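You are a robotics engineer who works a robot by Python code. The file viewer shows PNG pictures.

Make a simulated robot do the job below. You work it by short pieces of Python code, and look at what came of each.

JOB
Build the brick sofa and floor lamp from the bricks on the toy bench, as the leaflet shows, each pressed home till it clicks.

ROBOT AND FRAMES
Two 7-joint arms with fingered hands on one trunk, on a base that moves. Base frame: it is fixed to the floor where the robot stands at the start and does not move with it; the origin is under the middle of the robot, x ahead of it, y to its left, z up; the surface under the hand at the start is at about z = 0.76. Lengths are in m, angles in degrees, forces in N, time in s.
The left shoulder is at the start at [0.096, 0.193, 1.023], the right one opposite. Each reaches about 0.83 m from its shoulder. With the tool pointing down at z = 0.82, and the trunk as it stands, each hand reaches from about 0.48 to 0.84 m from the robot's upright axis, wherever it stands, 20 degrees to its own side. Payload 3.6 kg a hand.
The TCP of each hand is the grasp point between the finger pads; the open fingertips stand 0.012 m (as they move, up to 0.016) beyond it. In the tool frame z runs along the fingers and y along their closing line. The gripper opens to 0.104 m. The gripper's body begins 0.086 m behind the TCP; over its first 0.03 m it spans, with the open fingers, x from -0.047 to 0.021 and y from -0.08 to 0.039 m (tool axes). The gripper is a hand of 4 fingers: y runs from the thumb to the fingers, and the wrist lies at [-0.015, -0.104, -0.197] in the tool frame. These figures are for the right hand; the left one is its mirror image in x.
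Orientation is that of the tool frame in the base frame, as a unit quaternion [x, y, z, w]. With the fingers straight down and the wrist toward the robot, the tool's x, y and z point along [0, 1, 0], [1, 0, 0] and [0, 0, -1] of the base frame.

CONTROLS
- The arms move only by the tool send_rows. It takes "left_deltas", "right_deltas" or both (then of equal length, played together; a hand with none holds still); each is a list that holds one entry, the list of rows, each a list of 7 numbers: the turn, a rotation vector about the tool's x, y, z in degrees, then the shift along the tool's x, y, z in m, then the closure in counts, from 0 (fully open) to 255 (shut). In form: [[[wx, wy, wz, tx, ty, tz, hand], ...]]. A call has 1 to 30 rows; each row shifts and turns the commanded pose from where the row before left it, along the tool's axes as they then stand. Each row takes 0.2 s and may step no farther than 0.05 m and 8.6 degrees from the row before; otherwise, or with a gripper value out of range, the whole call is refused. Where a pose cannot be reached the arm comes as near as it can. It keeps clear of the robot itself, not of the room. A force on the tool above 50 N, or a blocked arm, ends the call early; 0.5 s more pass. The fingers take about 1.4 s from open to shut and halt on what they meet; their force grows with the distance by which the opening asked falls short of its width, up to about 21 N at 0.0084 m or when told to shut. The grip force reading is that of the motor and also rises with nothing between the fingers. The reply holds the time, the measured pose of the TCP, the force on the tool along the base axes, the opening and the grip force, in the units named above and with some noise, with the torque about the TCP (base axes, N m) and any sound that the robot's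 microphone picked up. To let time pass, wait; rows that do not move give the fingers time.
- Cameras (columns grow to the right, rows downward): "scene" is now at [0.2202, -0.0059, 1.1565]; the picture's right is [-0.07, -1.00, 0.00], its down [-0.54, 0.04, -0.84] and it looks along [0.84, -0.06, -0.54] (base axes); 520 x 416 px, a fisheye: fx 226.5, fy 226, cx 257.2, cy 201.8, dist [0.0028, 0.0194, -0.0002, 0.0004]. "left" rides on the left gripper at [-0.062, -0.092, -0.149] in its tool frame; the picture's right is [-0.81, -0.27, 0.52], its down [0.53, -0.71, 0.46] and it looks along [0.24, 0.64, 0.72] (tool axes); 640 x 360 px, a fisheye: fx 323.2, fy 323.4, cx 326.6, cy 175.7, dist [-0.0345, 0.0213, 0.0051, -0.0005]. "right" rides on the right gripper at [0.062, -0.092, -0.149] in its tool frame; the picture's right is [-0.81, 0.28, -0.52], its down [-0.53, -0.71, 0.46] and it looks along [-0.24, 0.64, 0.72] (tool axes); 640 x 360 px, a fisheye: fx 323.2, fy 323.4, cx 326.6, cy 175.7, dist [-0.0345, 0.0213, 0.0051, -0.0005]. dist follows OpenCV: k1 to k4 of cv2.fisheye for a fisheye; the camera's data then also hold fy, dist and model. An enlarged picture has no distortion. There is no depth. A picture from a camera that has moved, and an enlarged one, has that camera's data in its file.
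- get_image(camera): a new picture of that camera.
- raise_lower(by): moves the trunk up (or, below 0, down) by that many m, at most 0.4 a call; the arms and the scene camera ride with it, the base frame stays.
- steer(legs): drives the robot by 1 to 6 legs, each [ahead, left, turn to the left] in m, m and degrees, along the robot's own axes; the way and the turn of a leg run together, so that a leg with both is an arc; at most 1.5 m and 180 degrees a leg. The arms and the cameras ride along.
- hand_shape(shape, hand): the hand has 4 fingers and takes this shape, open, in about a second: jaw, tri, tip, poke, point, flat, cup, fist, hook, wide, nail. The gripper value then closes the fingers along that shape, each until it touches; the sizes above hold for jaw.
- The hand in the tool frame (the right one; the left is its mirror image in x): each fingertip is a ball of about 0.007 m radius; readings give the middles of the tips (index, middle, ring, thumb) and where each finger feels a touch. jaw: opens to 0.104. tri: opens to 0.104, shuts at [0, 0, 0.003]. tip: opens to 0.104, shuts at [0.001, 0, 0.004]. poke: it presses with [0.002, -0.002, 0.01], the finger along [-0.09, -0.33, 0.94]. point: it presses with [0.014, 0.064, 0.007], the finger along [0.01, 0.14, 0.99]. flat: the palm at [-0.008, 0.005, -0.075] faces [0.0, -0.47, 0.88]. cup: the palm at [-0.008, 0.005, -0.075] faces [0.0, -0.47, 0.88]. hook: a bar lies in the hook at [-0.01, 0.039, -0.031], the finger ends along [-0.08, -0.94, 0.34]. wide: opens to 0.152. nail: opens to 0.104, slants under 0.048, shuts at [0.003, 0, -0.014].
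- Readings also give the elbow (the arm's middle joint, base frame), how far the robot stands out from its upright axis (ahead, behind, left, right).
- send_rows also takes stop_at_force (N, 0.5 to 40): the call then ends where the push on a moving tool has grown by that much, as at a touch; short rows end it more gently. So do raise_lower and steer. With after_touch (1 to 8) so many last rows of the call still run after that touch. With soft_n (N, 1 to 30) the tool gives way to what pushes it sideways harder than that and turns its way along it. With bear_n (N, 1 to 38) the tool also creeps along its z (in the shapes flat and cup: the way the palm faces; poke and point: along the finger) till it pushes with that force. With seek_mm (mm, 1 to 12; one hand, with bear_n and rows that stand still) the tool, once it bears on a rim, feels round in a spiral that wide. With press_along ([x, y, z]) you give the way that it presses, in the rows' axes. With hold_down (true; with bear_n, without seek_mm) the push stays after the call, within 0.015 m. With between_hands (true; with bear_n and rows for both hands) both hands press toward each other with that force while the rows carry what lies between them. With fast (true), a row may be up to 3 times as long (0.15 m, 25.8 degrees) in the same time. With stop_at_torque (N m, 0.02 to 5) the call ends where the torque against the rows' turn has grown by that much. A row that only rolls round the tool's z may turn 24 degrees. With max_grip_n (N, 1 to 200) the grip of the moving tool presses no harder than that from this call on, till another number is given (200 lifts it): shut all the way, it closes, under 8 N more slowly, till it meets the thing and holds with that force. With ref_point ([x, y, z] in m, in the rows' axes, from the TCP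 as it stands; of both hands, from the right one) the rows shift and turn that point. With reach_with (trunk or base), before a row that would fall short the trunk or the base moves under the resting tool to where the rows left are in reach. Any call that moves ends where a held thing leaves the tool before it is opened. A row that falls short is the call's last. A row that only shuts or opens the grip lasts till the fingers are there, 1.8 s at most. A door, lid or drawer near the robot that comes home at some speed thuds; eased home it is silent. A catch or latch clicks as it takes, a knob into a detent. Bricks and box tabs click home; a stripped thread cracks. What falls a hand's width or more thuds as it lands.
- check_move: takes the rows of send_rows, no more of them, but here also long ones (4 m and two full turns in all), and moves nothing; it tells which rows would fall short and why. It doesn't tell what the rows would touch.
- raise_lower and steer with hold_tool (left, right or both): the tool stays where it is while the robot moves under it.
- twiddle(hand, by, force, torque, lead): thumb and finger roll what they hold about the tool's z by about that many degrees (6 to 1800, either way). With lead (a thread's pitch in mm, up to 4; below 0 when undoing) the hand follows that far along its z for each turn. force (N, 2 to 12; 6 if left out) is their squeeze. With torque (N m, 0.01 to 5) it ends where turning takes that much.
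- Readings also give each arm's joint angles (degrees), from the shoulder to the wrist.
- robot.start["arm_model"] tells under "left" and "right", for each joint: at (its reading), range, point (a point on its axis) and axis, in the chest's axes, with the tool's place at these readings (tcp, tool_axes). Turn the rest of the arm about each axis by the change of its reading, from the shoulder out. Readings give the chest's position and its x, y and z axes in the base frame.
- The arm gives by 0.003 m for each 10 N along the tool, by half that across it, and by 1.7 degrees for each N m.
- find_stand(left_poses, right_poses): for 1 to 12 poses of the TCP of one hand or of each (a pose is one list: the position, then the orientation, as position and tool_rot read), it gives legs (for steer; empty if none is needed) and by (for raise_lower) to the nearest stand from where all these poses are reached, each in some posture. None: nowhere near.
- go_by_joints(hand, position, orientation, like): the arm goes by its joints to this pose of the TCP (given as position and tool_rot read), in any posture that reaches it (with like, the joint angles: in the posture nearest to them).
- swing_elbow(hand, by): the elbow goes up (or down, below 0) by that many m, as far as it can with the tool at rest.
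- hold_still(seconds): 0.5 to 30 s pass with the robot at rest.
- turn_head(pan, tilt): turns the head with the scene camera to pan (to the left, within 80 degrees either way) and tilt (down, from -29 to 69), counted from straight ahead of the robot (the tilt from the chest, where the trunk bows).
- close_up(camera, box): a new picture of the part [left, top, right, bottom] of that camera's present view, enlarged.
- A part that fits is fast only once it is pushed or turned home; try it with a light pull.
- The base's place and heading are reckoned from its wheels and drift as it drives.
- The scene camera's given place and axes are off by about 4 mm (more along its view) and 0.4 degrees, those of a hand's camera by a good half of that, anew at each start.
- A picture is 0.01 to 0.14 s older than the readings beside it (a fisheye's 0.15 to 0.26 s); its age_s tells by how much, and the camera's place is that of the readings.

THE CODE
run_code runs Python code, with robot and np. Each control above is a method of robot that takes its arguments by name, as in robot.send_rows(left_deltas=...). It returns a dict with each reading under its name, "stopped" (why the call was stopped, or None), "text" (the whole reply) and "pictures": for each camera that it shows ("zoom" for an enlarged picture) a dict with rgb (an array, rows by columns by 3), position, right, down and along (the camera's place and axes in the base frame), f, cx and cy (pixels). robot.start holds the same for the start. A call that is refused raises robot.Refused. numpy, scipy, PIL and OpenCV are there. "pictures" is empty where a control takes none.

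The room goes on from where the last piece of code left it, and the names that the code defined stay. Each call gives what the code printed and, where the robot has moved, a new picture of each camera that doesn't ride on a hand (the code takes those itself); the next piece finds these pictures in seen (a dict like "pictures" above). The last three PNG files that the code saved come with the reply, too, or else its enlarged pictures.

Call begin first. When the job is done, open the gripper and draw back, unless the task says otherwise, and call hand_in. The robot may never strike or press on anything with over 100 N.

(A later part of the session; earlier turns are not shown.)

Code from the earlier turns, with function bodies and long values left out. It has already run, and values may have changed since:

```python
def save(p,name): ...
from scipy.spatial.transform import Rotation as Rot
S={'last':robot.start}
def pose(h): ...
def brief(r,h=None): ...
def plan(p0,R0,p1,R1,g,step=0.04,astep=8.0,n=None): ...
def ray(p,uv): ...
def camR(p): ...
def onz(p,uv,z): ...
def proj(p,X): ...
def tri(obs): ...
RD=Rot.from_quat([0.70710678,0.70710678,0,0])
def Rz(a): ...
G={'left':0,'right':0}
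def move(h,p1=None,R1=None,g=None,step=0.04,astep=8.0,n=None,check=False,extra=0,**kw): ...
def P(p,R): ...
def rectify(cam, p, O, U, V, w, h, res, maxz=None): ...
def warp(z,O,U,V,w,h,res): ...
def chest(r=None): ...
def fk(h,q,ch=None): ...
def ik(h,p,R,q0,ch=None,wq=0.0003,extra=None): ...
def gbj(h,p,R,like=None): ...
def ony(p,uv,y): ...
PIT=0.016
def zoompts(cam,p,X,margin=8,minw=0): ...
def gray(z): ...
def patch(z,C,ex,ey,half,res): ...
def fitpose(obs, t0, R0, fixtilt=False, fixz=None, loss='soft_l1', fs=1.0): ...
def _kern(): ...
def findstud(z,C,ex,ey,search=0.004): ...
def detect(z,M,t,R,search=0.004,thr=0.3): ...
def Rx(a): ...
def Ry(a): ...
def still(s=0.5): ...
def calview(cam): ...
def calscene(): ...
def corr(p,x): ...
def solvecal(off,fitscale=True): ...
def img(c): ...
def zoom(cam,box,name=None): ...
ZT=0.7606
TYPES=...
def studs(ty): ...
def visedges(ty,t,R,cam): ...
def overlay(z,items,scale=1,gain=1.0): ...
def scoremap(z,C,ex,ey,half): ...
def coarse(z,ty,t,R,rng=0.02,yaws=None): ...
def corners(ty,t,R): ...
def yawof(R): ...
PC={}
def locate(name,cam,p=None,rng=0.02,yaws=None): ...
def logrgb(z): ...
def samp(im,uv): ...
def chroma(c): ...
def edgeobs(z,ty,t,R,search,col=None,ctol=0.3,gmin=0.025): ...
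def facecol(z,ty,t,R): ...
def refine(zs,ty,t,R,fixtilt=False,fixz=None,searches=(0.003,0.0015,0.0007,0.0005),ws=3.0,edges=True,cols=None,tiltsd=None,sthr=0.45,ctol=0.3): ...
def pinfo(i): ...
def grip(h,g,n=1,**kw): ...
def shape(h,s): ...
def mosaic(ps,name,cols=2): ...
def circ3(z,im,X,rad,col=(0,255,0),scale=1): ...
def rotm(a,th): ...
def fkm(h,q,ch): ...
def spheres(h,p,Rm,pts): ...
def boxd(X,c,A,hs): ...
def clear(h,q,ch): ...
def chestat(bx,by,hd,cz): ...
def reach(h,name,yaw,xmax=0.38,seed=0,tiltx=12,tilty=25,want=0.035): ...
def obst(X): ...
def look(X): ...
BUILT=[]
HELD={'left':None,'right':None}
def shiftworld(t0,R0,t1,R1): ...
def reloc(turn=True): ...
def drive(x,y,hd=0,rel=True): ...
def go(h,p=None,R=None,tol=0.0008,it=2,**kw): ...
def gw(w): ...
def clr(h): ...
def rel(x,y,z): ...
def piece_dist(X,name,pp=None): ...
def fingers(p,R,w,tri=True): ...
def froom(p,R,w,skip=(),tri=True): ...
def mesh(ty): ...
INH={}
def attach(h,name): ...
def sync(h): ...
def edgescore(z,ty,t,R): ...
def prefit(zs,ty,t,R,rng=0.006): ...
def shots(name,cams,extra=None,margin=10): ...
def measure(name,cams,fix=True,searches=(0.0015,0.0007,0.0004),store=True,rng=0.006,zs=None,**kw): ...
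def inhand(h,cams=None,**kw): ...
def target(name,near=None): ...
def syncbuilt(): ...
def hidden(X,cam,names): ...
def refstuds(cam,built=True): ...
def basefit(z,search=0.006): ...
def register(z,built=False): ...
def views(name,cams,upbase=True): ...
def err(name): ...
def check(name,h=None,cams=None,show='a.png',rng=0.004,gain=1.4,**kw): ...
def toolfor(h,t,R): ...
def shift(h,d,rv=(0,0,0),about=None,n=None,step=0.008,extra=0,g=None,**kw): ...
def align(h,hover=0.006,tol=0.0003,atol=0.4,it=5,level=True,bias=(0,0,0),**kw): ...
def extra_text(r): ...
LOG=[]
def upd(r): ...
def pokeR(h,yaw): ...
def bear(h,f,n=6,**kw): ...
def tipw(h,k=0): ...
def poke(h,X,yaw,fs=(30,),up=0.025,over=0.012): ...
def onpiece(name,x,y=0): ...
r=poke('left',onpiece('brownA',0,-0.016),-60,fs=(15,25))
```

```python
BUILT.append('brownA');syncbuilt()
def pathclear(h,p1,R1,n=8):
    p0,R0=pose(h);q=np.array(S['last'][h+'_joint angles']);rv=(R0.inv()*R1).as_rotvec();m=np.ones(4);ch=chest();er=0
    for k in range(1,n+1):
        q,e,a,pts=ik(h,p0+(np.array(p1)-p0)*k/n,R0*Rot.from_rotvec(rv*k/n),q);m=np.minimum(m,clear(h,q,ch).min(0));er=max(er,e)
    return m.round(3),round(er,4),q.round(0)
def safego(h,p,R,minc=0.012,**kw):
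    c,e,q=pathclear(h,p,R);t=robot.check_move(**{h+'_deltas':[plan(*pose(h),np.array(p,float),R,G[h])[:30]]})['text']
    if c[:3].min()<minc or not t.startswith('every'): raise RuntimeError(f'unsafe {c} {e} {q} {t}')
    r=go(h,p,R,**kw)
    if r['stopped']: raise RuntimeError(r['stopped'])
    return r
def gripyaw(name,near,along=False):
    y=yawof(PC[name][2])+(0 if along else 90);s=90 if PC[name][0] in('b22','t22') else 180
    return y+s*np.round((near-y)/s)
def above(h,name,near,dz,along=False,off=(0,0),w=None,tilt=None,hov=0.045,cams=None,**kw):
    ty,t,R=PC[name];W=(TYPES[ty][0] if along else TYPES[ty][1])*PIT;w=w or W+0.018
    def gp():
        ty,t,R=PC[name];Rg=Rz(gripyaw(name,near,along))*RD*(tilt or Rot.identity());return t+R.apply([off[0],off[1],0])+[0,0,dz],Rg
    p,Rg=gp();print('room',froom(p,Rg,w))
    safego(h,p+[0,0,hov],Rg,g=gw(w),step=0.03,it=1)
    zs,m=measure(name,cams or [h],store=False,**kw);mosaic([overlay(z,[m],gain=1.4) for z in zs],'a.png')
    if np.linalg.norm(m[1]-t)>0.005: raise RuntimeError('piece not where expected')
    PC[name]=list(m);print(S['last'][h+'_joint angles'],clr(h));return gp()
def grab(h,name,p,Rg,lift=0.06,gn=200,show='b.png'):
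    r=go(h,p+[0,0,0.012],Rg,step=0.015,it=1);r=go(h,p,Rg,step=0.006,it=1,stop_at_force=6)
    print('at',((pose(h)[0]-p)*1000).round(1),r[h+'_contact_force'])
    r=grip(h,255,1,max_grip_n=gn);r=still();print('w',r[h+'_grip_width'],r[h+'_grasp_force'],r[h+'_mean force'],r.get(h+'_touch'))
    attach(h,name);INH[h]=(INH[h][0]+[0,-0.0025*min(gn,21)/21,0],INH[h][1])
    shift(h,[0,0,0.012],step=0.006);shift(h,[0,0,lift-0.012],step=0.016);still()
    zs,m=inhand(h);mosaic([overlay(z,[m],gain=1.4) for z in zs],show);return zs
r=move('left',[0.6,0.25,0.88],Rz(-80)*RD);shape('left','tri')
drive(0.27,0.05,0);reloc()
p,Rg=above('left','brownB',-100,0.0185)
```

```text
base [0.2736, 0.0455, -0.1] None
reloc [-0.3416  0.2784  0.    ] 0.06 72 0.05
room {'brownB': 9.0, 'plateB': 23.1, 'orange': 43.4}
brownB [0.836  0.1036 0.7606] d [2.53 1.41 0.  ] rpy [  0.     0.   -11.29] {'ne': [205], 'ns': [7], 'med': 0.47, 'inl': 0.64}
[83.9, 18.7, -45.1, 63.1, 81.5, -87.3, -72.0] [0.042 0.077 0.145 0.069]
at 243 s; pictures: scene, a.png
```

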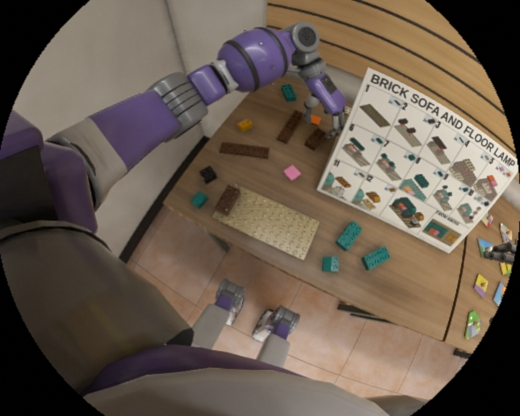

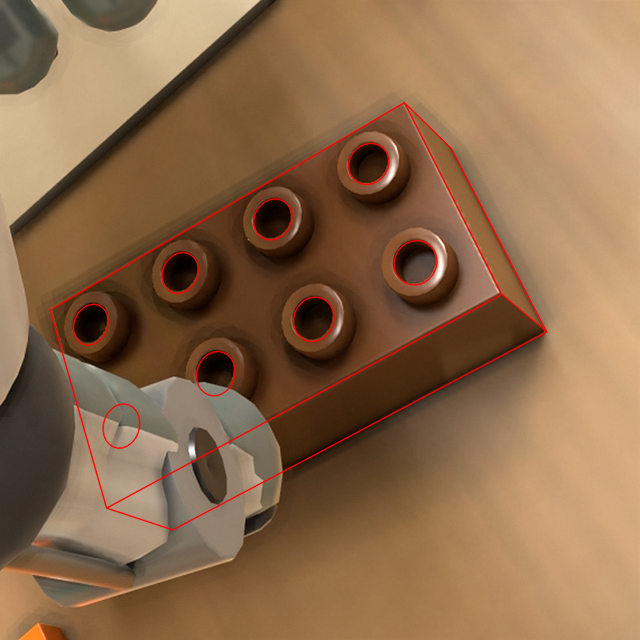

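```python
zs=grab('left','brownB',p,Rg)
r=safego('left',[0.76,0.2,0.87],Rz(-85)*RD,step=0.03,it=0);drive(0.12,0.02,0);sync('left');z=reloc()
def carry(h,near=None,hover=0.012,high=0.05):
    n=HELD[h];sync(h);tt,Rt=target(n,near);p,R=toolfor(h,tt+[0,0,hover],Rt)
    safego(h,p+[0,0,high],R,step=0.03,it=0);r=go(h,p,R,step=0.015,it=0);print(r[h+'_joint angles'],clr(h));sync(h)
carry('left');d,a=align('left',tol=0.0005,atol=0.6)
```

```text
at [-1.8 -0.2 -0.1] [-0.3, -0.7, 0.8]
w 0.0231 21.2 [-0.16, -0.01, 0.28] [[-0.0086, 0.0139, 0.0041], [0.0074, 0.0144, 0.0044], None, [-0.0001, -0.0183, 0.0029]]
brownB [0.8332 0.109  0.8186] d [-4.39  0.7  -1.29] rpy [ 0.27  1.84 -9.59] {'ne': [162], 'ns': [5], 'med': 0.11, 'inl': 0.88}
 in hand [-2.67 -3.05 19.89] [ 0.39  1.73 91.77]
base [0.1139, 0.0215, -0.3] None
reloc [-0.158   0.2012  0.    ] 0.01 74 0.03
[62.5, 38.2, -40.0, 101.6, 78.0, -77.8, -51.7] [0.113 0.205 0.431 0.045]
brownB off target mm [ 0.62 -0.09 14.62] deg [ 1.22 -0.68 -1.16] {'ne': [192, 157], 'ns': [8, 5], 'med': 0.6, 'inl': 0.7}
brownB off target mm [-0.89 -0.03  5.62] deg [ 0.   -0.18  2.31] {'ne': [203, 160], 'ns': [8, 5], 'med': 0.48, 'inl': 0.83}
brownB off target mm [ 1.09 -0.31  6.23] deg [ 0.06 -0.18 -0.34] {'ne': [190, 159], 'ns': [8, 5], 'med': 0.47, 'inl': 0.83}
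brownB off target mm [-0.57  0.38  6.38] deg [-0.14  0.35 -0.28] {'ne': [195, 158], 'ns': [8, 5], 'med': 0.59, 'inl': 0.72}
brownB off target mm [0.2  0.26 5.71] deg [ 0.03 -0.11  0.64] {'ne': [197, 162], 'ns': [8, 5], 'med': 0.5, 'inl': 0.72}
brownB off target mm [ 0.5  -0.54  5.91] deg [ 0.06 -0.16 -0.04] {'ne': [186, 154], 'ns': [8, 5], 'med': 0.55, 'inl': 0.84}
at 268 s; pictures: scene, b.png, a.png
```

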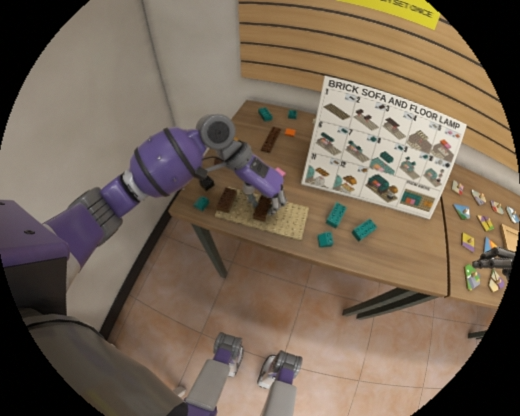

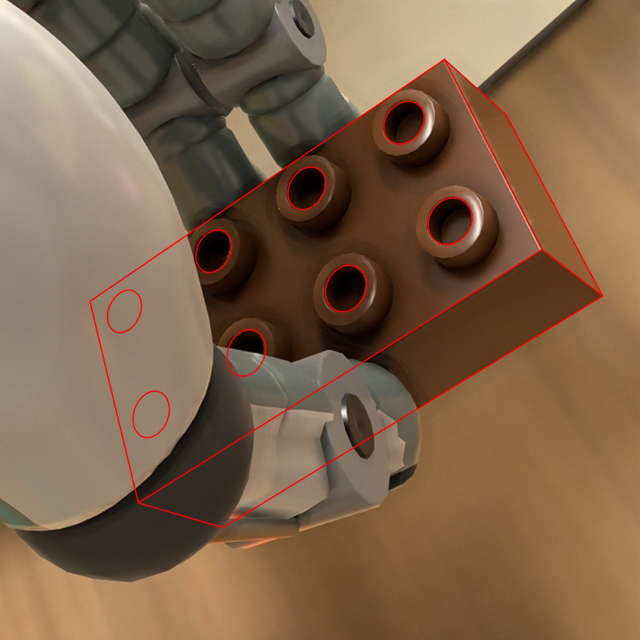

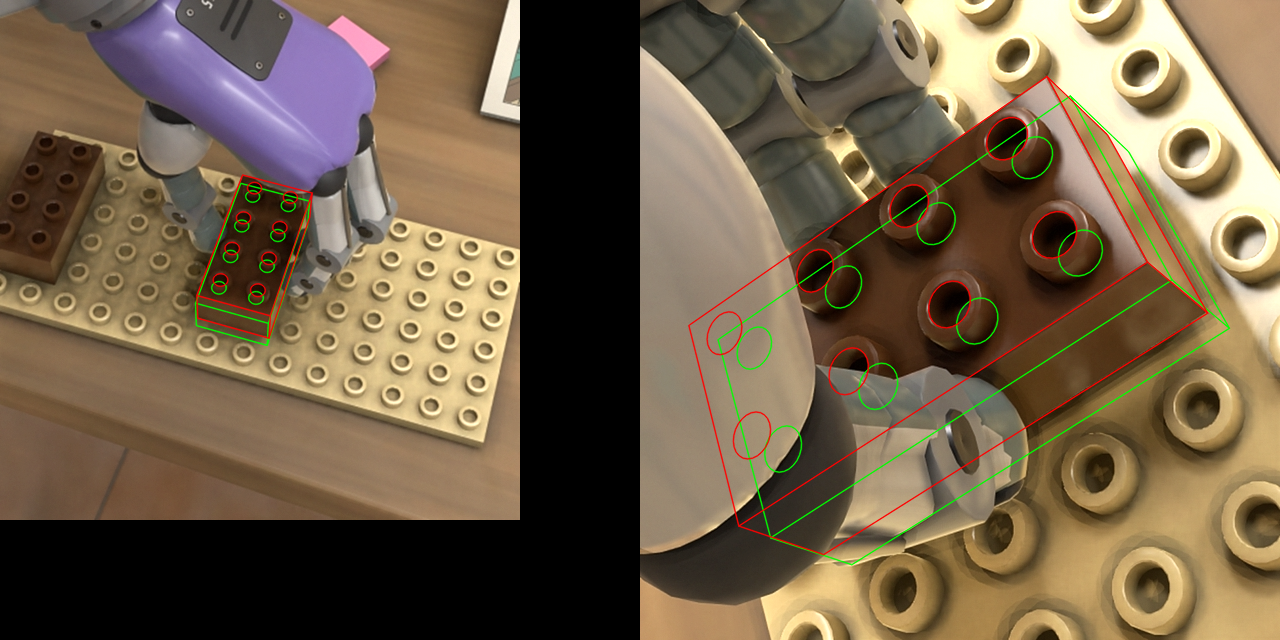

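```python
r=bear('left',4,n=8);d,a,zs=check('brownB','left')
if np.linalg.norm(d[:2])<0.0004 and d[2]<0.0036:
    for f in (20,32):
        r=bear('left',f,n=8);d,a,zs=check('brownB','left')
        if LOG and LOG[-1][0]==r['clock']: break
```

```text
bear 4 moved [-1.4  0.4 -2.1] F [-1.7, 1.0, 4.2] T [0.03, 0.0, -0.01] None
brownB off target mm [ 0.8  -0.27  3.95] deg [ 0.59 -0.08 -1.66] {'ne': [176, 159], 'ns': [8, 5], 'med': 0.43, 'inl': 0.84}
at 269 s; pictures: scene, a.png
```

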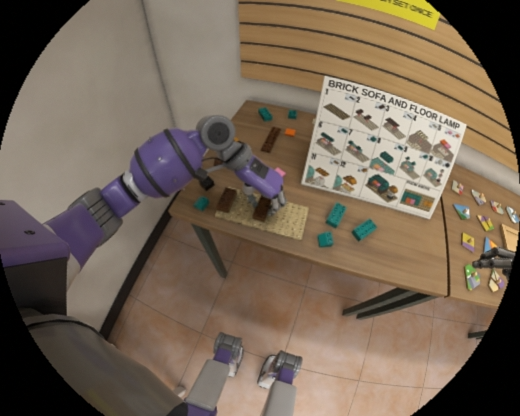

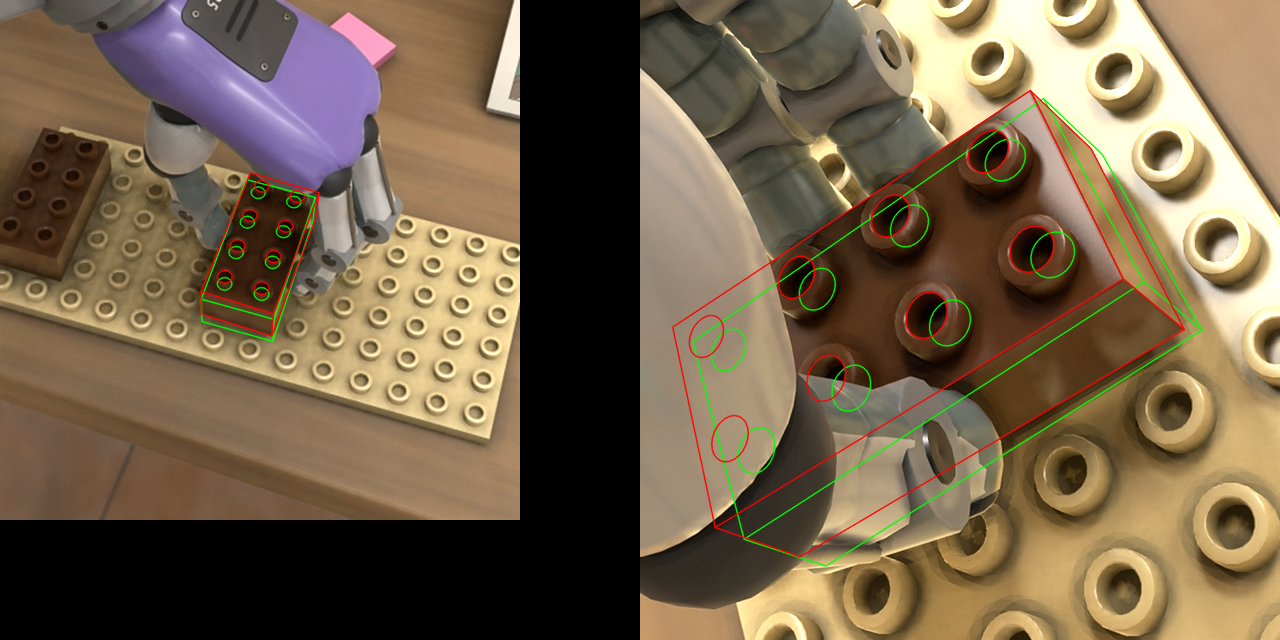

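```python
def slide(h,d,a,f=2.5,n=3,extra=4):
    nm=HELD[h];p,R=pose(h);dR=Rot.from_rotvec(np.radians([0,0,a]));c=PC[nm][1]
    p1=c+dR.apply(p-c)+np.array([d[0],d[1],0]);rows=plan(p,R,p1,dR*R,G[h],n=n)+[[0,0,0,0,0,0,G[h]]]*extra
    r=upd(robot.send_rows(**{h+'_deltas':[rows]},bear_n=f,press_along=[float(x) for x in R.inv().apply([0,0,-1])]))
    print('slide moved',((pose(h)[0]-p)*1000).round(1),'F',r[h+'_contact_force'],r['stopped']);return r
def seated(d,a): return np.linalg.norm(d[:2])<0.0004 and d[2]<0.00355 and abs(a[2])<0.7
for k in range(4):
    slide('left',-d,-a[2]);d,a,zs=check('brownB','left')
    if seated(d,a): break
```

```text
slide moved [0.9 1.7 0.5] F [0.8, 0.1, 2.0] None
 base moved [0.39 0.08 0.  ] -0.34 (51, 0.045601938043333234)
brownB off target mm [0.09 0.08 3.32] deg [ 0.05 -0.05  0.13] {'ne': [191, 155], 'ns': [8, 5], 'med': 0.47, 'inl': 0.8}
at 271 s; pictures: scene, a.png
```

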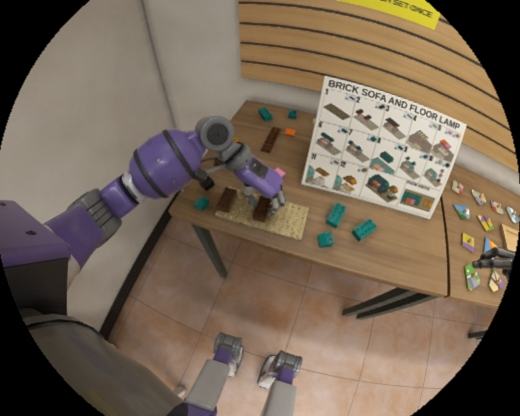

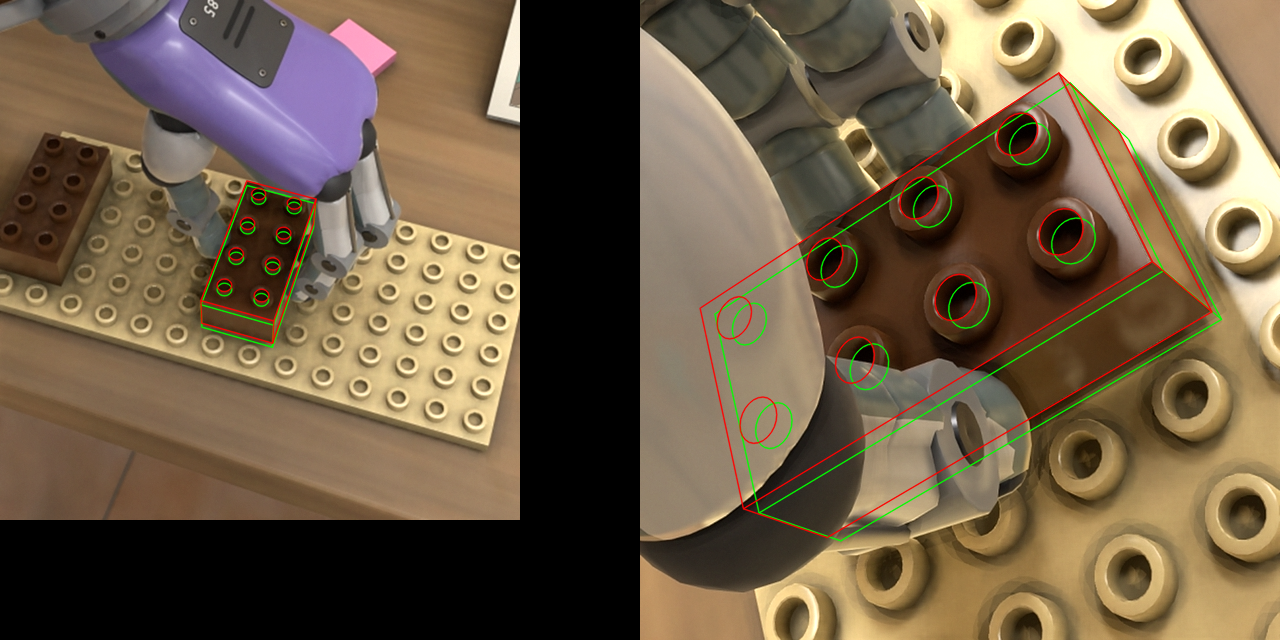

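```python
def clicked(t0): return [l for l in LOG if l[0]>t0 and any('click' in x for x in l[1])]
def press(h,fs=(20,30),n=8):
    t0=S['last']['clock'];nm=HELD[h]
    for f in fs:
        r=bear(h,f,n=n);d,a,zs=check(nm,h)
        if clicked(t0) or r['stopped'] or np.linalg.norm(a[:2])>6: break
    return bool(clicked(t0))
ok=press('left',(20,30,36));print(ok,S['last']['left_touch'])
```

```text
bear 20 moved [-0.9 -1.2 -5.1] F [-2.2, 2.2, 16.1] T [0.11, -0.02, -0.03] None
brownB off target mm [0.17 0.23 0.52] deg [0.21 0.22 0.25] {'ne': [187, 168], 'ns': [7, 5], 'med': 0.66, 'inl': 0.64}
  >> 274.5 ['heard: click']
bear 30 moved [ 0.7 -1.5 -2.5] F [-3.3, 2.1, 28.6] T [0.25, -0.04, -0.02] None
brownB off target mm [0.18 0.15 0.24] deg [-0.11 -0.56  0.24] {'ne': [191, 159], 'ns': [7, 6], 'med': 0.71, 'inl': 0.61}
True [[-0.0088, 0.0125, 0.0027], [0.0087, 0.0123, 0.003], None, [-0.0006, -0.0196, 0.0043]]
at 275 s; pictures: scene, a.png
```

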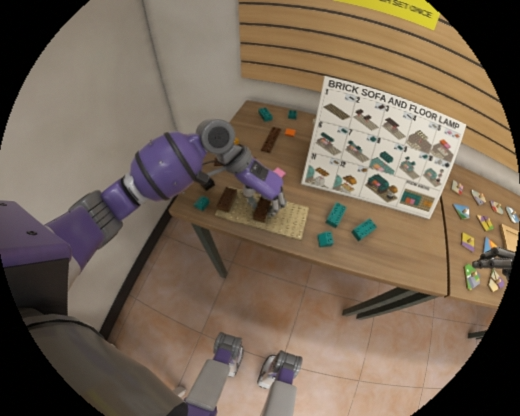

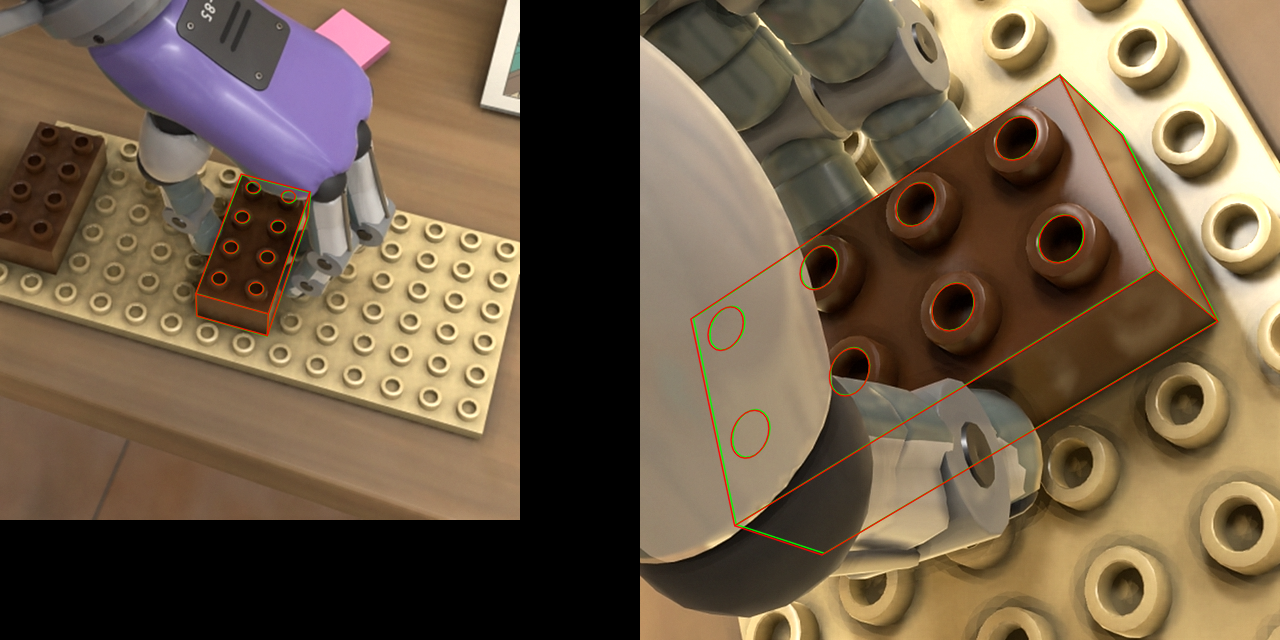

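```python
def release(h,w=0.046,up=0.045,ease=True):
    if ease: bear(h,1.5,n=8)
    r=grip(h,gw(w));n=HELD[h];HELD[h]=None;shift(h,[0,0,0.01],step=0.005);shift(h,[0,0,up-0.01],step=0.015);still();return n
release('left');d,a,zs=check('brownB',cams=['scene','left'],show='a.png');d,a,zs=check('brownA',cams=['scene'],show='b.png')
BUILT.append('brownB');syncbuilt()
```

```text
bear 1.5 moved [-1.6  1.8  1.3] F [-0.2, 0.2, 1.5] T [-0.03, -0.04, 0.0] None
brownB off target mm [ 0.08  0.03 -0.24] deg [-0.32 -0.05  0.1 ] {'ne': [265, 163], 'ns': [8, 7], 'med': 0.46, 'inl': 0.72}
brownA off target mm [ 1.62  1.12 -2.58] deg [0.08 0.18 0.06] {'ne': [260], 'ns': [8], 'med': 0.08, 'inl': 0.95}
at 280 s; pictures: scene, a.png, b.png
```

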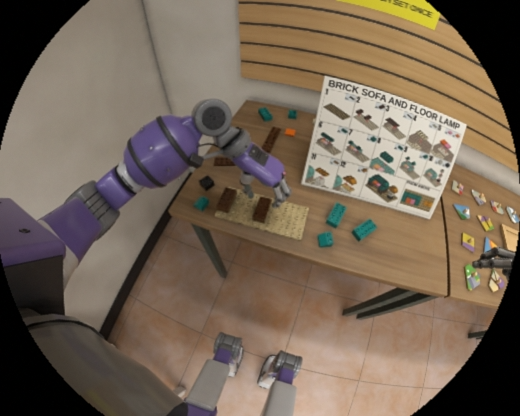

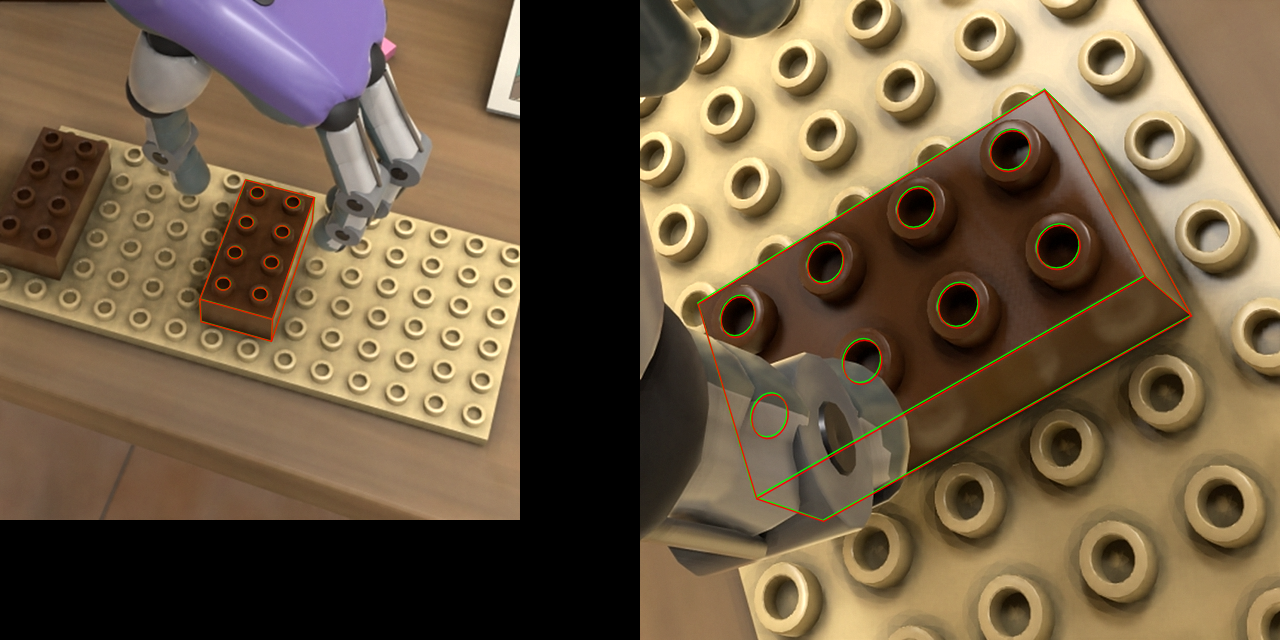

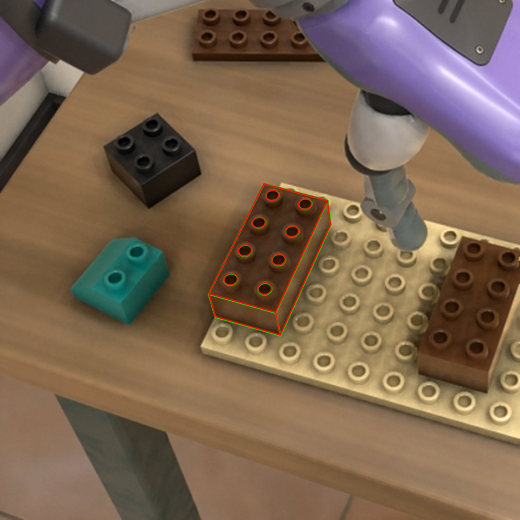

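```python
r=safego('left',[0.66,0.24,0.87],Rz(-20)*RD,step=0.03,it=0)
p,Rg=above('left','plateA',0,0.0115);print(p,yawof(PC['plateA'][2]))
def grabflat(h,name,p,Rg,lift=0.06,gn=12,show='b.png',fb=2.5):
    r=go(h,p+[0,0,0.012],Rg,step=0.015,it=1);r=go(h,p+[0,0,0.003],Rg,step=0.006,it=1)
    r=bear(h,fb,n=8);print('at',((pose(h)[0]-p)*1000).round(1),r[h+'_fingertips'],r.get(h+'_touch'))
    r=grip(h,255,1,max_grip_n=gn);r=still(1.0);print('w',r[h+'_grip_width'],r[h+'_grasp_force'],r[h+'_mean force'],r[h+'_fingertips'],r.get(h+'_touch'))
    attach(h,name);INH[h]=(INH[h][0]+[0,-0.0025*min(gn,21)/21,0],INH[h][1])
    shift(h,[0,0,0.012],step=0.004);shift(h,[0,0,lift-0.012],step=0.012);r=still();print(r[h+'_grip_width'],r.get(h+'_touch'))
    zs,m=inhand(h);mosaic([overlay(z,[m],gain=1.4) for z in zs],show);return zs
zs=grabflat('left','plateA',p,Rg)
```

```text
room {'plateA': 9.1, 'yslA': 19.1, 'base': 49.5}
plateA [0.7157 0.2564 0.7606] d [ 0.73 -0.38  0.  ] rpy [  0.     0.   -72.37] {'ne': [258], 'ns': [11], 'med': 0.32, 'inl': 0.71}
[62.1, 31.3, -29.4, 95.5, 16.8, -83.4, 44.8] [0.157 0.218 0.288 0.061]
[0.7157 0.2564 0.7721] -72.37383771657518
bear 2.5 moved [ 1.8 -1.4 -3.4] F [0.5, 0.1, 2.2] T [-0.01, 0.03, 0.0] None
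at [ 1.4 -1.3  0.2] [[-0.0079, 0.031, 0.0043], [0.0095, 0.0323, 0.0042], [0.0245, -0.0074, -0.0551], [0.0005, -0.0326, 0.0027]] [None, [0.0132, 0.0309, 0.0115], None, [-0.004, -0.0373, 0.0119]]
w 0.0247 5.0 [-1.1, -0.43, 3.93] [[-0.008, 0.0156, 0.0041], [0.0084, 0.0162, 0.0029], [0.025, -0.0074, -0.0577], [0.0001, -0.0237, 0.0027]] [[-0.0078, 0.0105, 0.0079], [0.0078, 0.0116, 0.007], None, [-0.0006, -0.021, 0.0081]]
  >> 295.6 ['stopped in row 4 (left hand): the held thing left the tool; the commanded pose is now the measured one']
STOPPED stopped in row 4 (left hand): the held thing left the tool; the commanded pose is now the measured one
0.0001 None
NO STUDS
plateA [0.7292 0.2649 0.7902] d [ 15.07   9.25 -27.36] rpy [  2.34  25.92 -62.18] {'ne': [48], 'ns': [0], 'med': 0.12, 'inl': 0.75}
 in hand [ 4.89 15.39 39.6 ] [  2.17  25.97 -79.57]
at 298 s; pictures: scene, a.png, b.png
```

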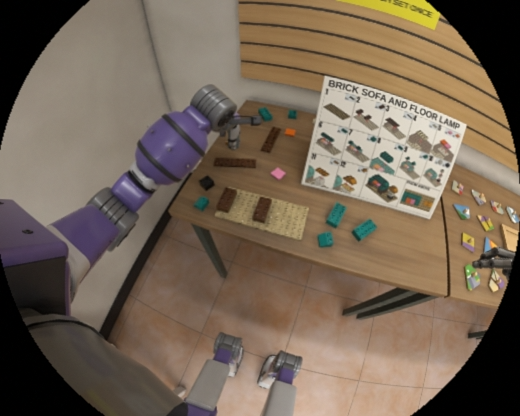

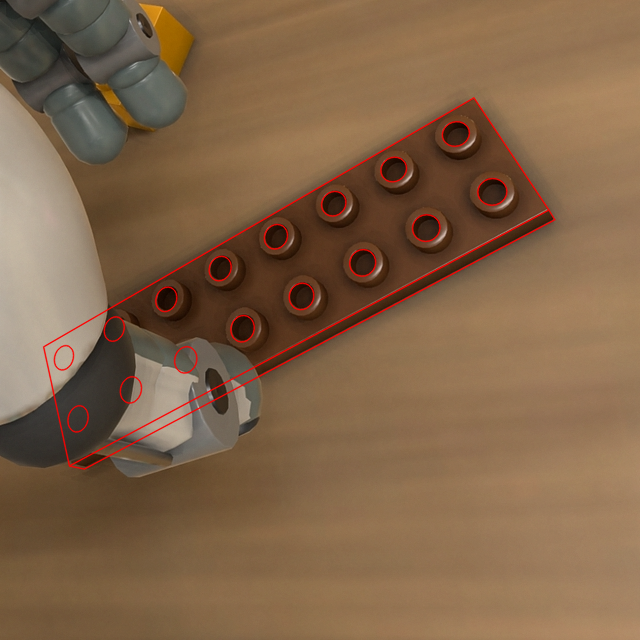

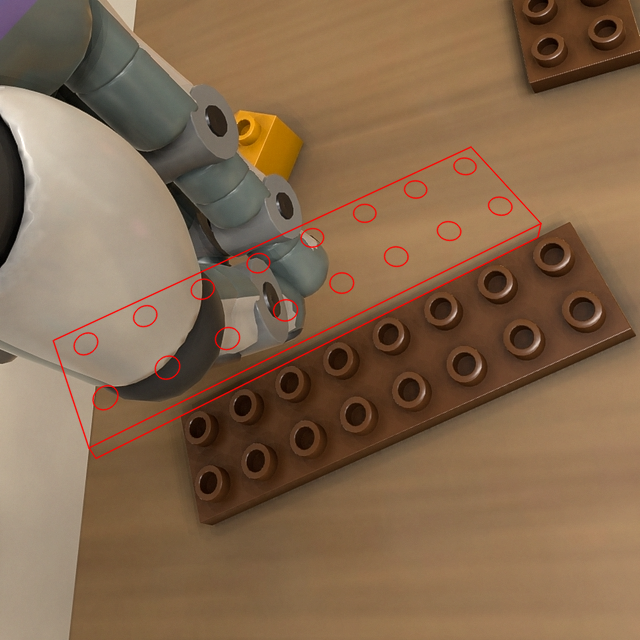

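```python
HELD['left']=None;PC['plateA']=['p28',np.array([0.7157,0.2564,ZT]),Rz(-72.4)]
shape('left','nail');grip('left',gw(0.043));still()
z=locate('plateA','left',rng=0.015,yaws=np.arange(-20,20,1.))
def nailoff(h):
    f=np.array(S['last'][h+'_fingertips']);return (f[0]+f[3])/2
print(S['last']['left_fingertips'],nailoff('left'))
ty,t,R=PC['plateA'];Rg=Rz(gripyaw('plateA',0))*RD;o=nailoff('left');p=t+[0,0,0.007]-Rg.apply(o)
r=go('left',p+[0,0,0.02],Rg,step=0.015);zs,m=measure('plateA',['left']);ty,t,R=m;Rg=Rz(gripyaw('plateA',0))*RD;p=t+[0,0,0.007]-Rg.apply(nailoff('left'))
r=go('left',p+[0,0,0.007],Rg,step=0.008);r=bear('left',3,n=10);print((pose('left')[0]-p)*1000,r['left_fingertips'],r.get('left_touch'))
look(t);s=img('scene');mosaic([zoompts('scene',s,[t],minw=87),zoompts('left',img('left'),[t],minw=140)],'a.png')
```

```text
plateA [0.711  0.255  0.7606] -75.8 11 0.67 0.11
[[-0.0013, 0.0288, -0.0143], [0.0086, -0.0041, -0.048], [0.0249, -0.0069, -0.0547], [-0.0014, -0.0288, -0.0159]] [-0.0014  0.     -0.0151]
plateA [0.7114 0.2546 0.7606] d [ 0.45 -0.44  0.  ] rpy [  0.    0.  -75.8] {'ne': [237], 'ns': [12], 'med': 0.42, 'inl': 0.97}
bear 3 moved [ 0.3 -1.6 -6.6] F [-1.4, 0.1, 3.5] T [0.0, -0.06, 0.01] None
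[ 0.6333 -0.4706  1.5   ] [[-0.0012, 0.0282, -0.0138], [0.0086, -0.0041, -0.048], [0.0249, -0.0069, -0.0547], [-0.0014, -0.0288, -0.0159]] [[-0.0047, 0.0248, -0.0073], None, None, [0.0016, -0.0235, -0.0066]]
at 311 s; pictures: scene, a.png
```

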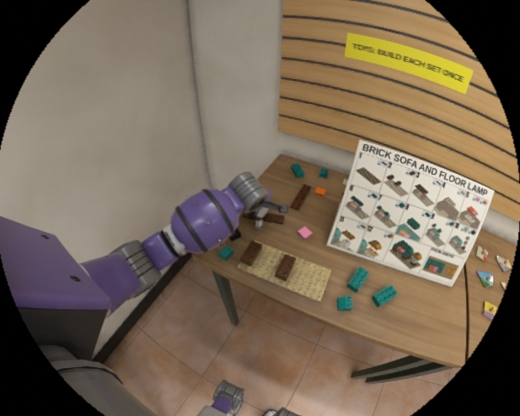

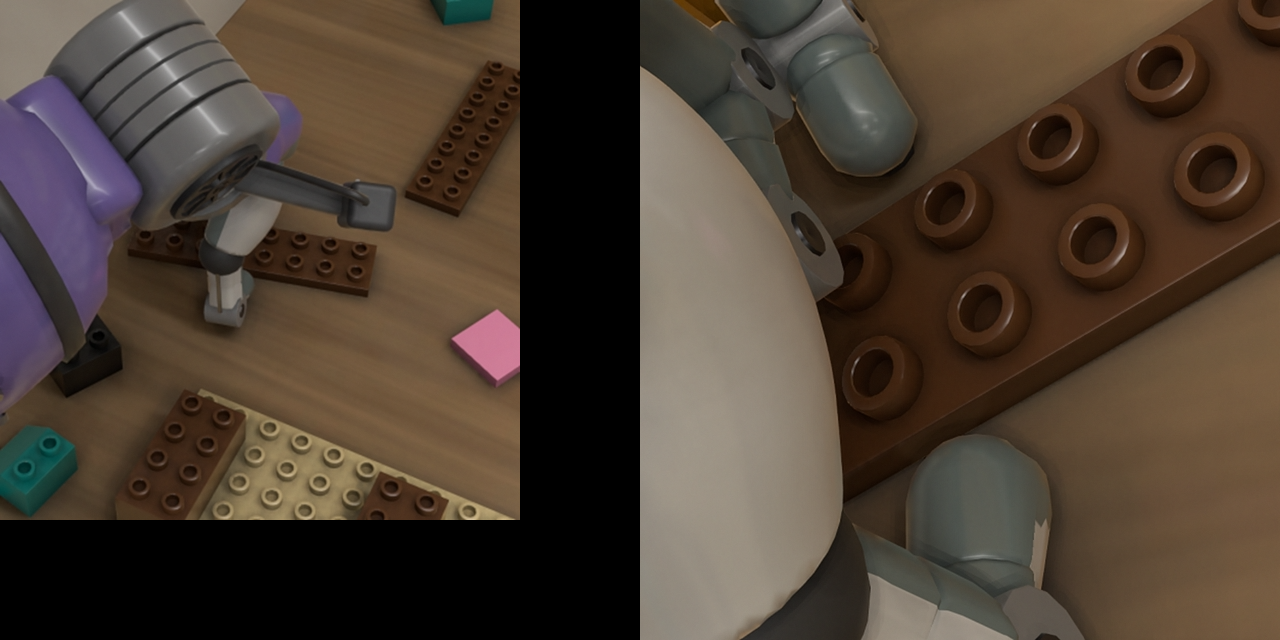

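```python
def hinfo(h,r=None):
    r=r or S['last'];print(' w',r[h+'_grip_width'],'gf',r[h+'_grasp_force'],'F',r.get(h+'_mean force'),'tips',r[h+'_fingertips'],'touch',r.get(h+'_touch'))
G['left']=255;r=bear('left',3,n=12,max_grip_n=5);hinfo('left');r=still(1);hinfo('left')
attach('left','plateA');zs0,m0=inhand('left')
r=shift('left',[0,0,0.012],step=0.004);r=still(1);hinfo('left')
zs,m=inhand('left');mosaic([overlay(zs0[0],[m0],gain=1.4),overlay(zs[0],[m],gain=1.4),zoompts('left',img('left'),[m[1]],minw=140)],'a.png',3)
```

```text
bear 3 moved [-2.   1.5 -0.4] F [-1.9, -0.7, 2.8] T [-0.04, 0.02, -0.07] None
 w 0.0274 gf 5.3 F [-0.2, 0.13, 2.74] tips [[-0.0016, 0.0204, -0.0136], [0.0091, -0.0045, -0.056], [0.0255, -0.0053, -0.0642], [-0.0019, -0.0234, -0.0154]] touch [[-0.0012, 0.0148, -0.0097], None, None, [0.0001, -0.0169, -0.0106]]
 w 0.0274 gf 5.0 F [-0.97, -0.01, 3.21] tips [[-0.0016, 0.0204, -0.0136], [0.0091, -0.0045, -0.056], [0.0255, -0.0053, -0.0642], [-0.0019, -0.0234, -0.0154]] touch [[-0.001, 0.015, -0.0103], None, None, [0.0003, -0.017, -0.0095]]
plateA [0.71   0.2544 0.7608] d [-1.4  -0.2   0.21] rpy [  0.38   0.17 -76.18] {'ne': [207], 'ns': [10], 'med': 0.4, 'inl': 0.94}
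 in hand [-3.09 -1.79 -7.42] [  0.22   0.19 -90.31]
 w 0.0266 gf 4.6 F [-0.07, 0.0, -0.17] tips [[-0.0016, 0.0204, -0.0136], [0.0091, -0.0033, -0.0576], [0.0255, -0.0053, -0.0642], [-0.0018, -0.022, -0.0147]] touch [[-0.0006, 0.0153, -0.0096], None, None, [-0.0005, -0.0169, -0.0107]]
plateA [0.7096 0.2551 0.7717] d [-0.98  2.11  0.25] rpy [  0.82   5.87 -75.49] {'ne': [213], 'ns': [10], 'med': 0.21, 'inl': 0.92}
 in hand [-0.8  -2.22 -7.66] [  0.73   5.8  -89.72]
at 317 s; pictures: scene, a.png
```

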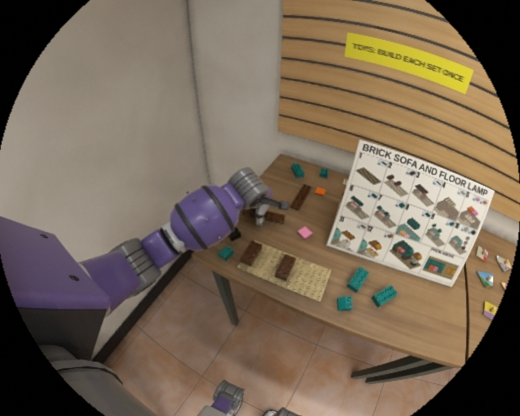

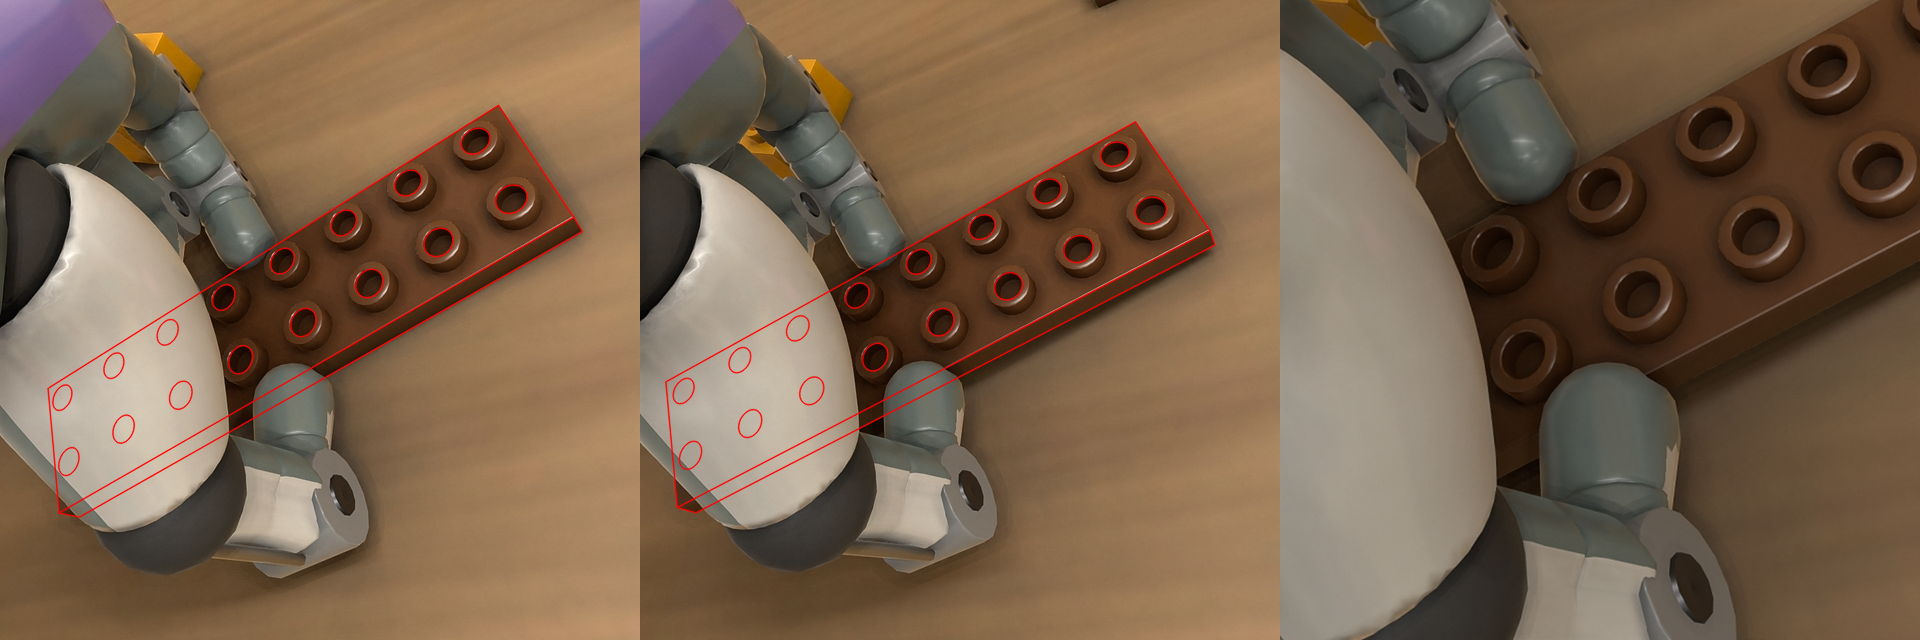

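```python
r=grip('left',255,2,max_grip_n=10);r=still(1);hinfo('left');zs0,m0=inhand('left')
r=shift('left',[0,0,0.012],step=0.004);r=still(1);hinfo('left');zs,m=inhand('left')
r=still(2);zs,m=inhand('left')
mosaic([overlay(zs0[0],[m0],gain=1.4),overlay(zs[0],[m],gain=1.4)],'a.png',3)
```

```text
w 0.0259 gf 10.3 F [-0.07, 0.07, -0.27] tips [[-0.0031, 0.0201, -0.013], [0.0087, -0.0027, -0.0578], [0.0245, -0.0043, -0.0655], [-0.001, -0.0214, -0.0149]] touch [[0.0006, 0.0148, -0.0097], None, None, [0.0014, -0.0171, -0.0078]]
plateA [0.7094 0.2554 0.7712] d [-0.23  0.19 -0.47] rpy [  0.47   6.87 -77.17] {'ne': [209], 'ns': [10], 'med': 0.2, 'inl': 0.95}
 in hand [-0.56 -2.4  -7.2 ] [  0.38   6.8  -91.4 ]
 w 0.0258 gf 9.7 F [0.2, 0.11, -0.21] tips [[-0.0031, 0.0201, -0.013], [0.0087, -0.0027, -0.0578], [0.0245, -0.0043, -0.0655], [-0.001, -0.0214, -0.0149]] touch [[0.0007, 0.0154, -0.0089], None, None, [0.0016, -0.0169, -0.0085]]
plateA [0.7087 0.2551 0.7803] d [ 0.55  1.43 -1.67] rpy [  0.41   7.1  -77.23] {'ne': [212], 'ns': [10], 'med': 0.26, 'inl': 0.96}
 in hand [ 0.69 -1.52 -5.52] [  0.32   7.02 -91.46]
plateA [0.7086 0.2551 0.7804] d [-0.02 -0.09  0.03] rpy [  0.42   7.09 -77.22] {'ne': [212], 'ns': [10], 'med': 0.26, 'inl': 0.96}
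 in hand [ 0.61 -1.56 -5.55] [  0.33   7.02 -91.45]
at 323 s; pictures: scene, a.png
```

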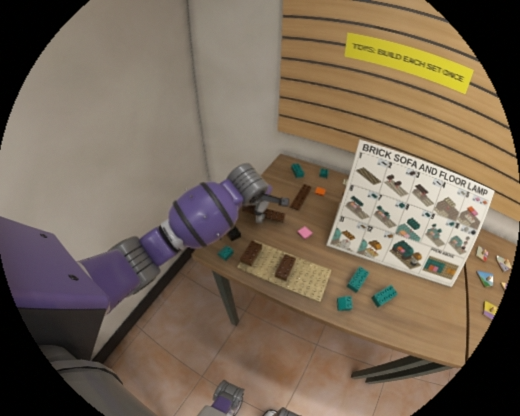

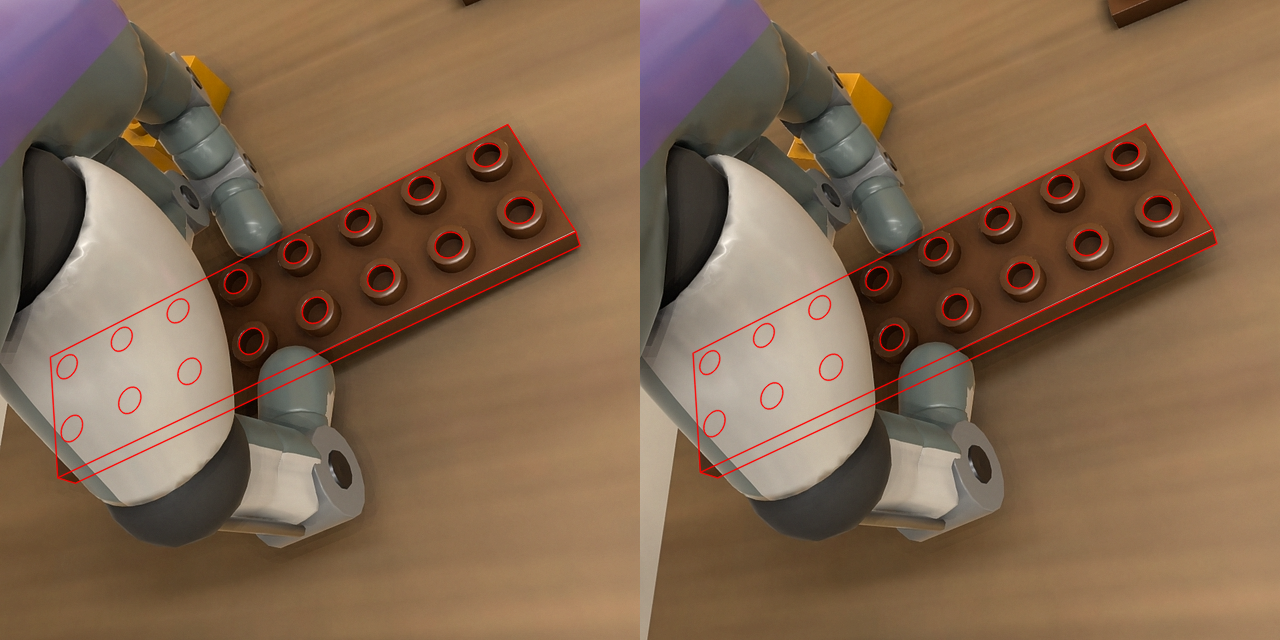

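```python
r=shift('left',[0,0,0.04],step=0.006);r=still();hinfo('left');zs,m=inhand('left')
look(PC['base'][1]+[0,0.04,0]);sync('left')
tt,Rt=target('plateA');p,R=toolfor('left',tt+[0,0,0.028],Rt)
r=safego('left',p,R,step=0.01,astep=3,it=0);hinfo('left');print(r['left_joint angles'])
d,a,zs=check('plateA','left')
```

```text
w 0.0258 gf 10.3 F [-0.05, -0.46, -0.26] tips [[-0.0031, 0.0201, -0.013], [0.0087, -0.0027, -0.0578], [0.0245, -0.0043, -0.0655], [-0.0014, -0.0224, -0.0145]] touch [[0.0015, 0.0147, -0.009], None, None, [0.0013, -0.0165, -0.0079]]
plateA [0.7106 0.2551 0.8207] d [ 0.24 -0.16 -0.76] rpy [  0.54   8.01 -77.13] {'ne': [210], 'ns': [10], 'med': 0.34, 'inl': 0.97}
 in hand [ 0.39 -1.37 -4.79] [  0.45   7.94 -91.36]
 w 0.0244 gf 10.3 F [0.07, 0.04, -0.38] tips [[-0.0027, 0.019, -0.0124], [0.0089, -0.0022, -0.0588], [0.0245, -0.0043, -0.0655], [-0.0018, -0.0217, -0.0139]] touch [[0.0014, 0.0148, -0.008], None, None, [0.0018, -0.0174, -0.0079]]
[37.3, 38.4, -25.8, 131.2, 20.2, -84.0, 47.8]
plateA off target mm [-1.58 -0.14 29.27] deg [2.   0.66 1.25] {'ne': [126, 212], 'ns': [6, 10], 'med': 0.43, 'inl': 0.69}
at 331 s; pictures: scene, a.png
```

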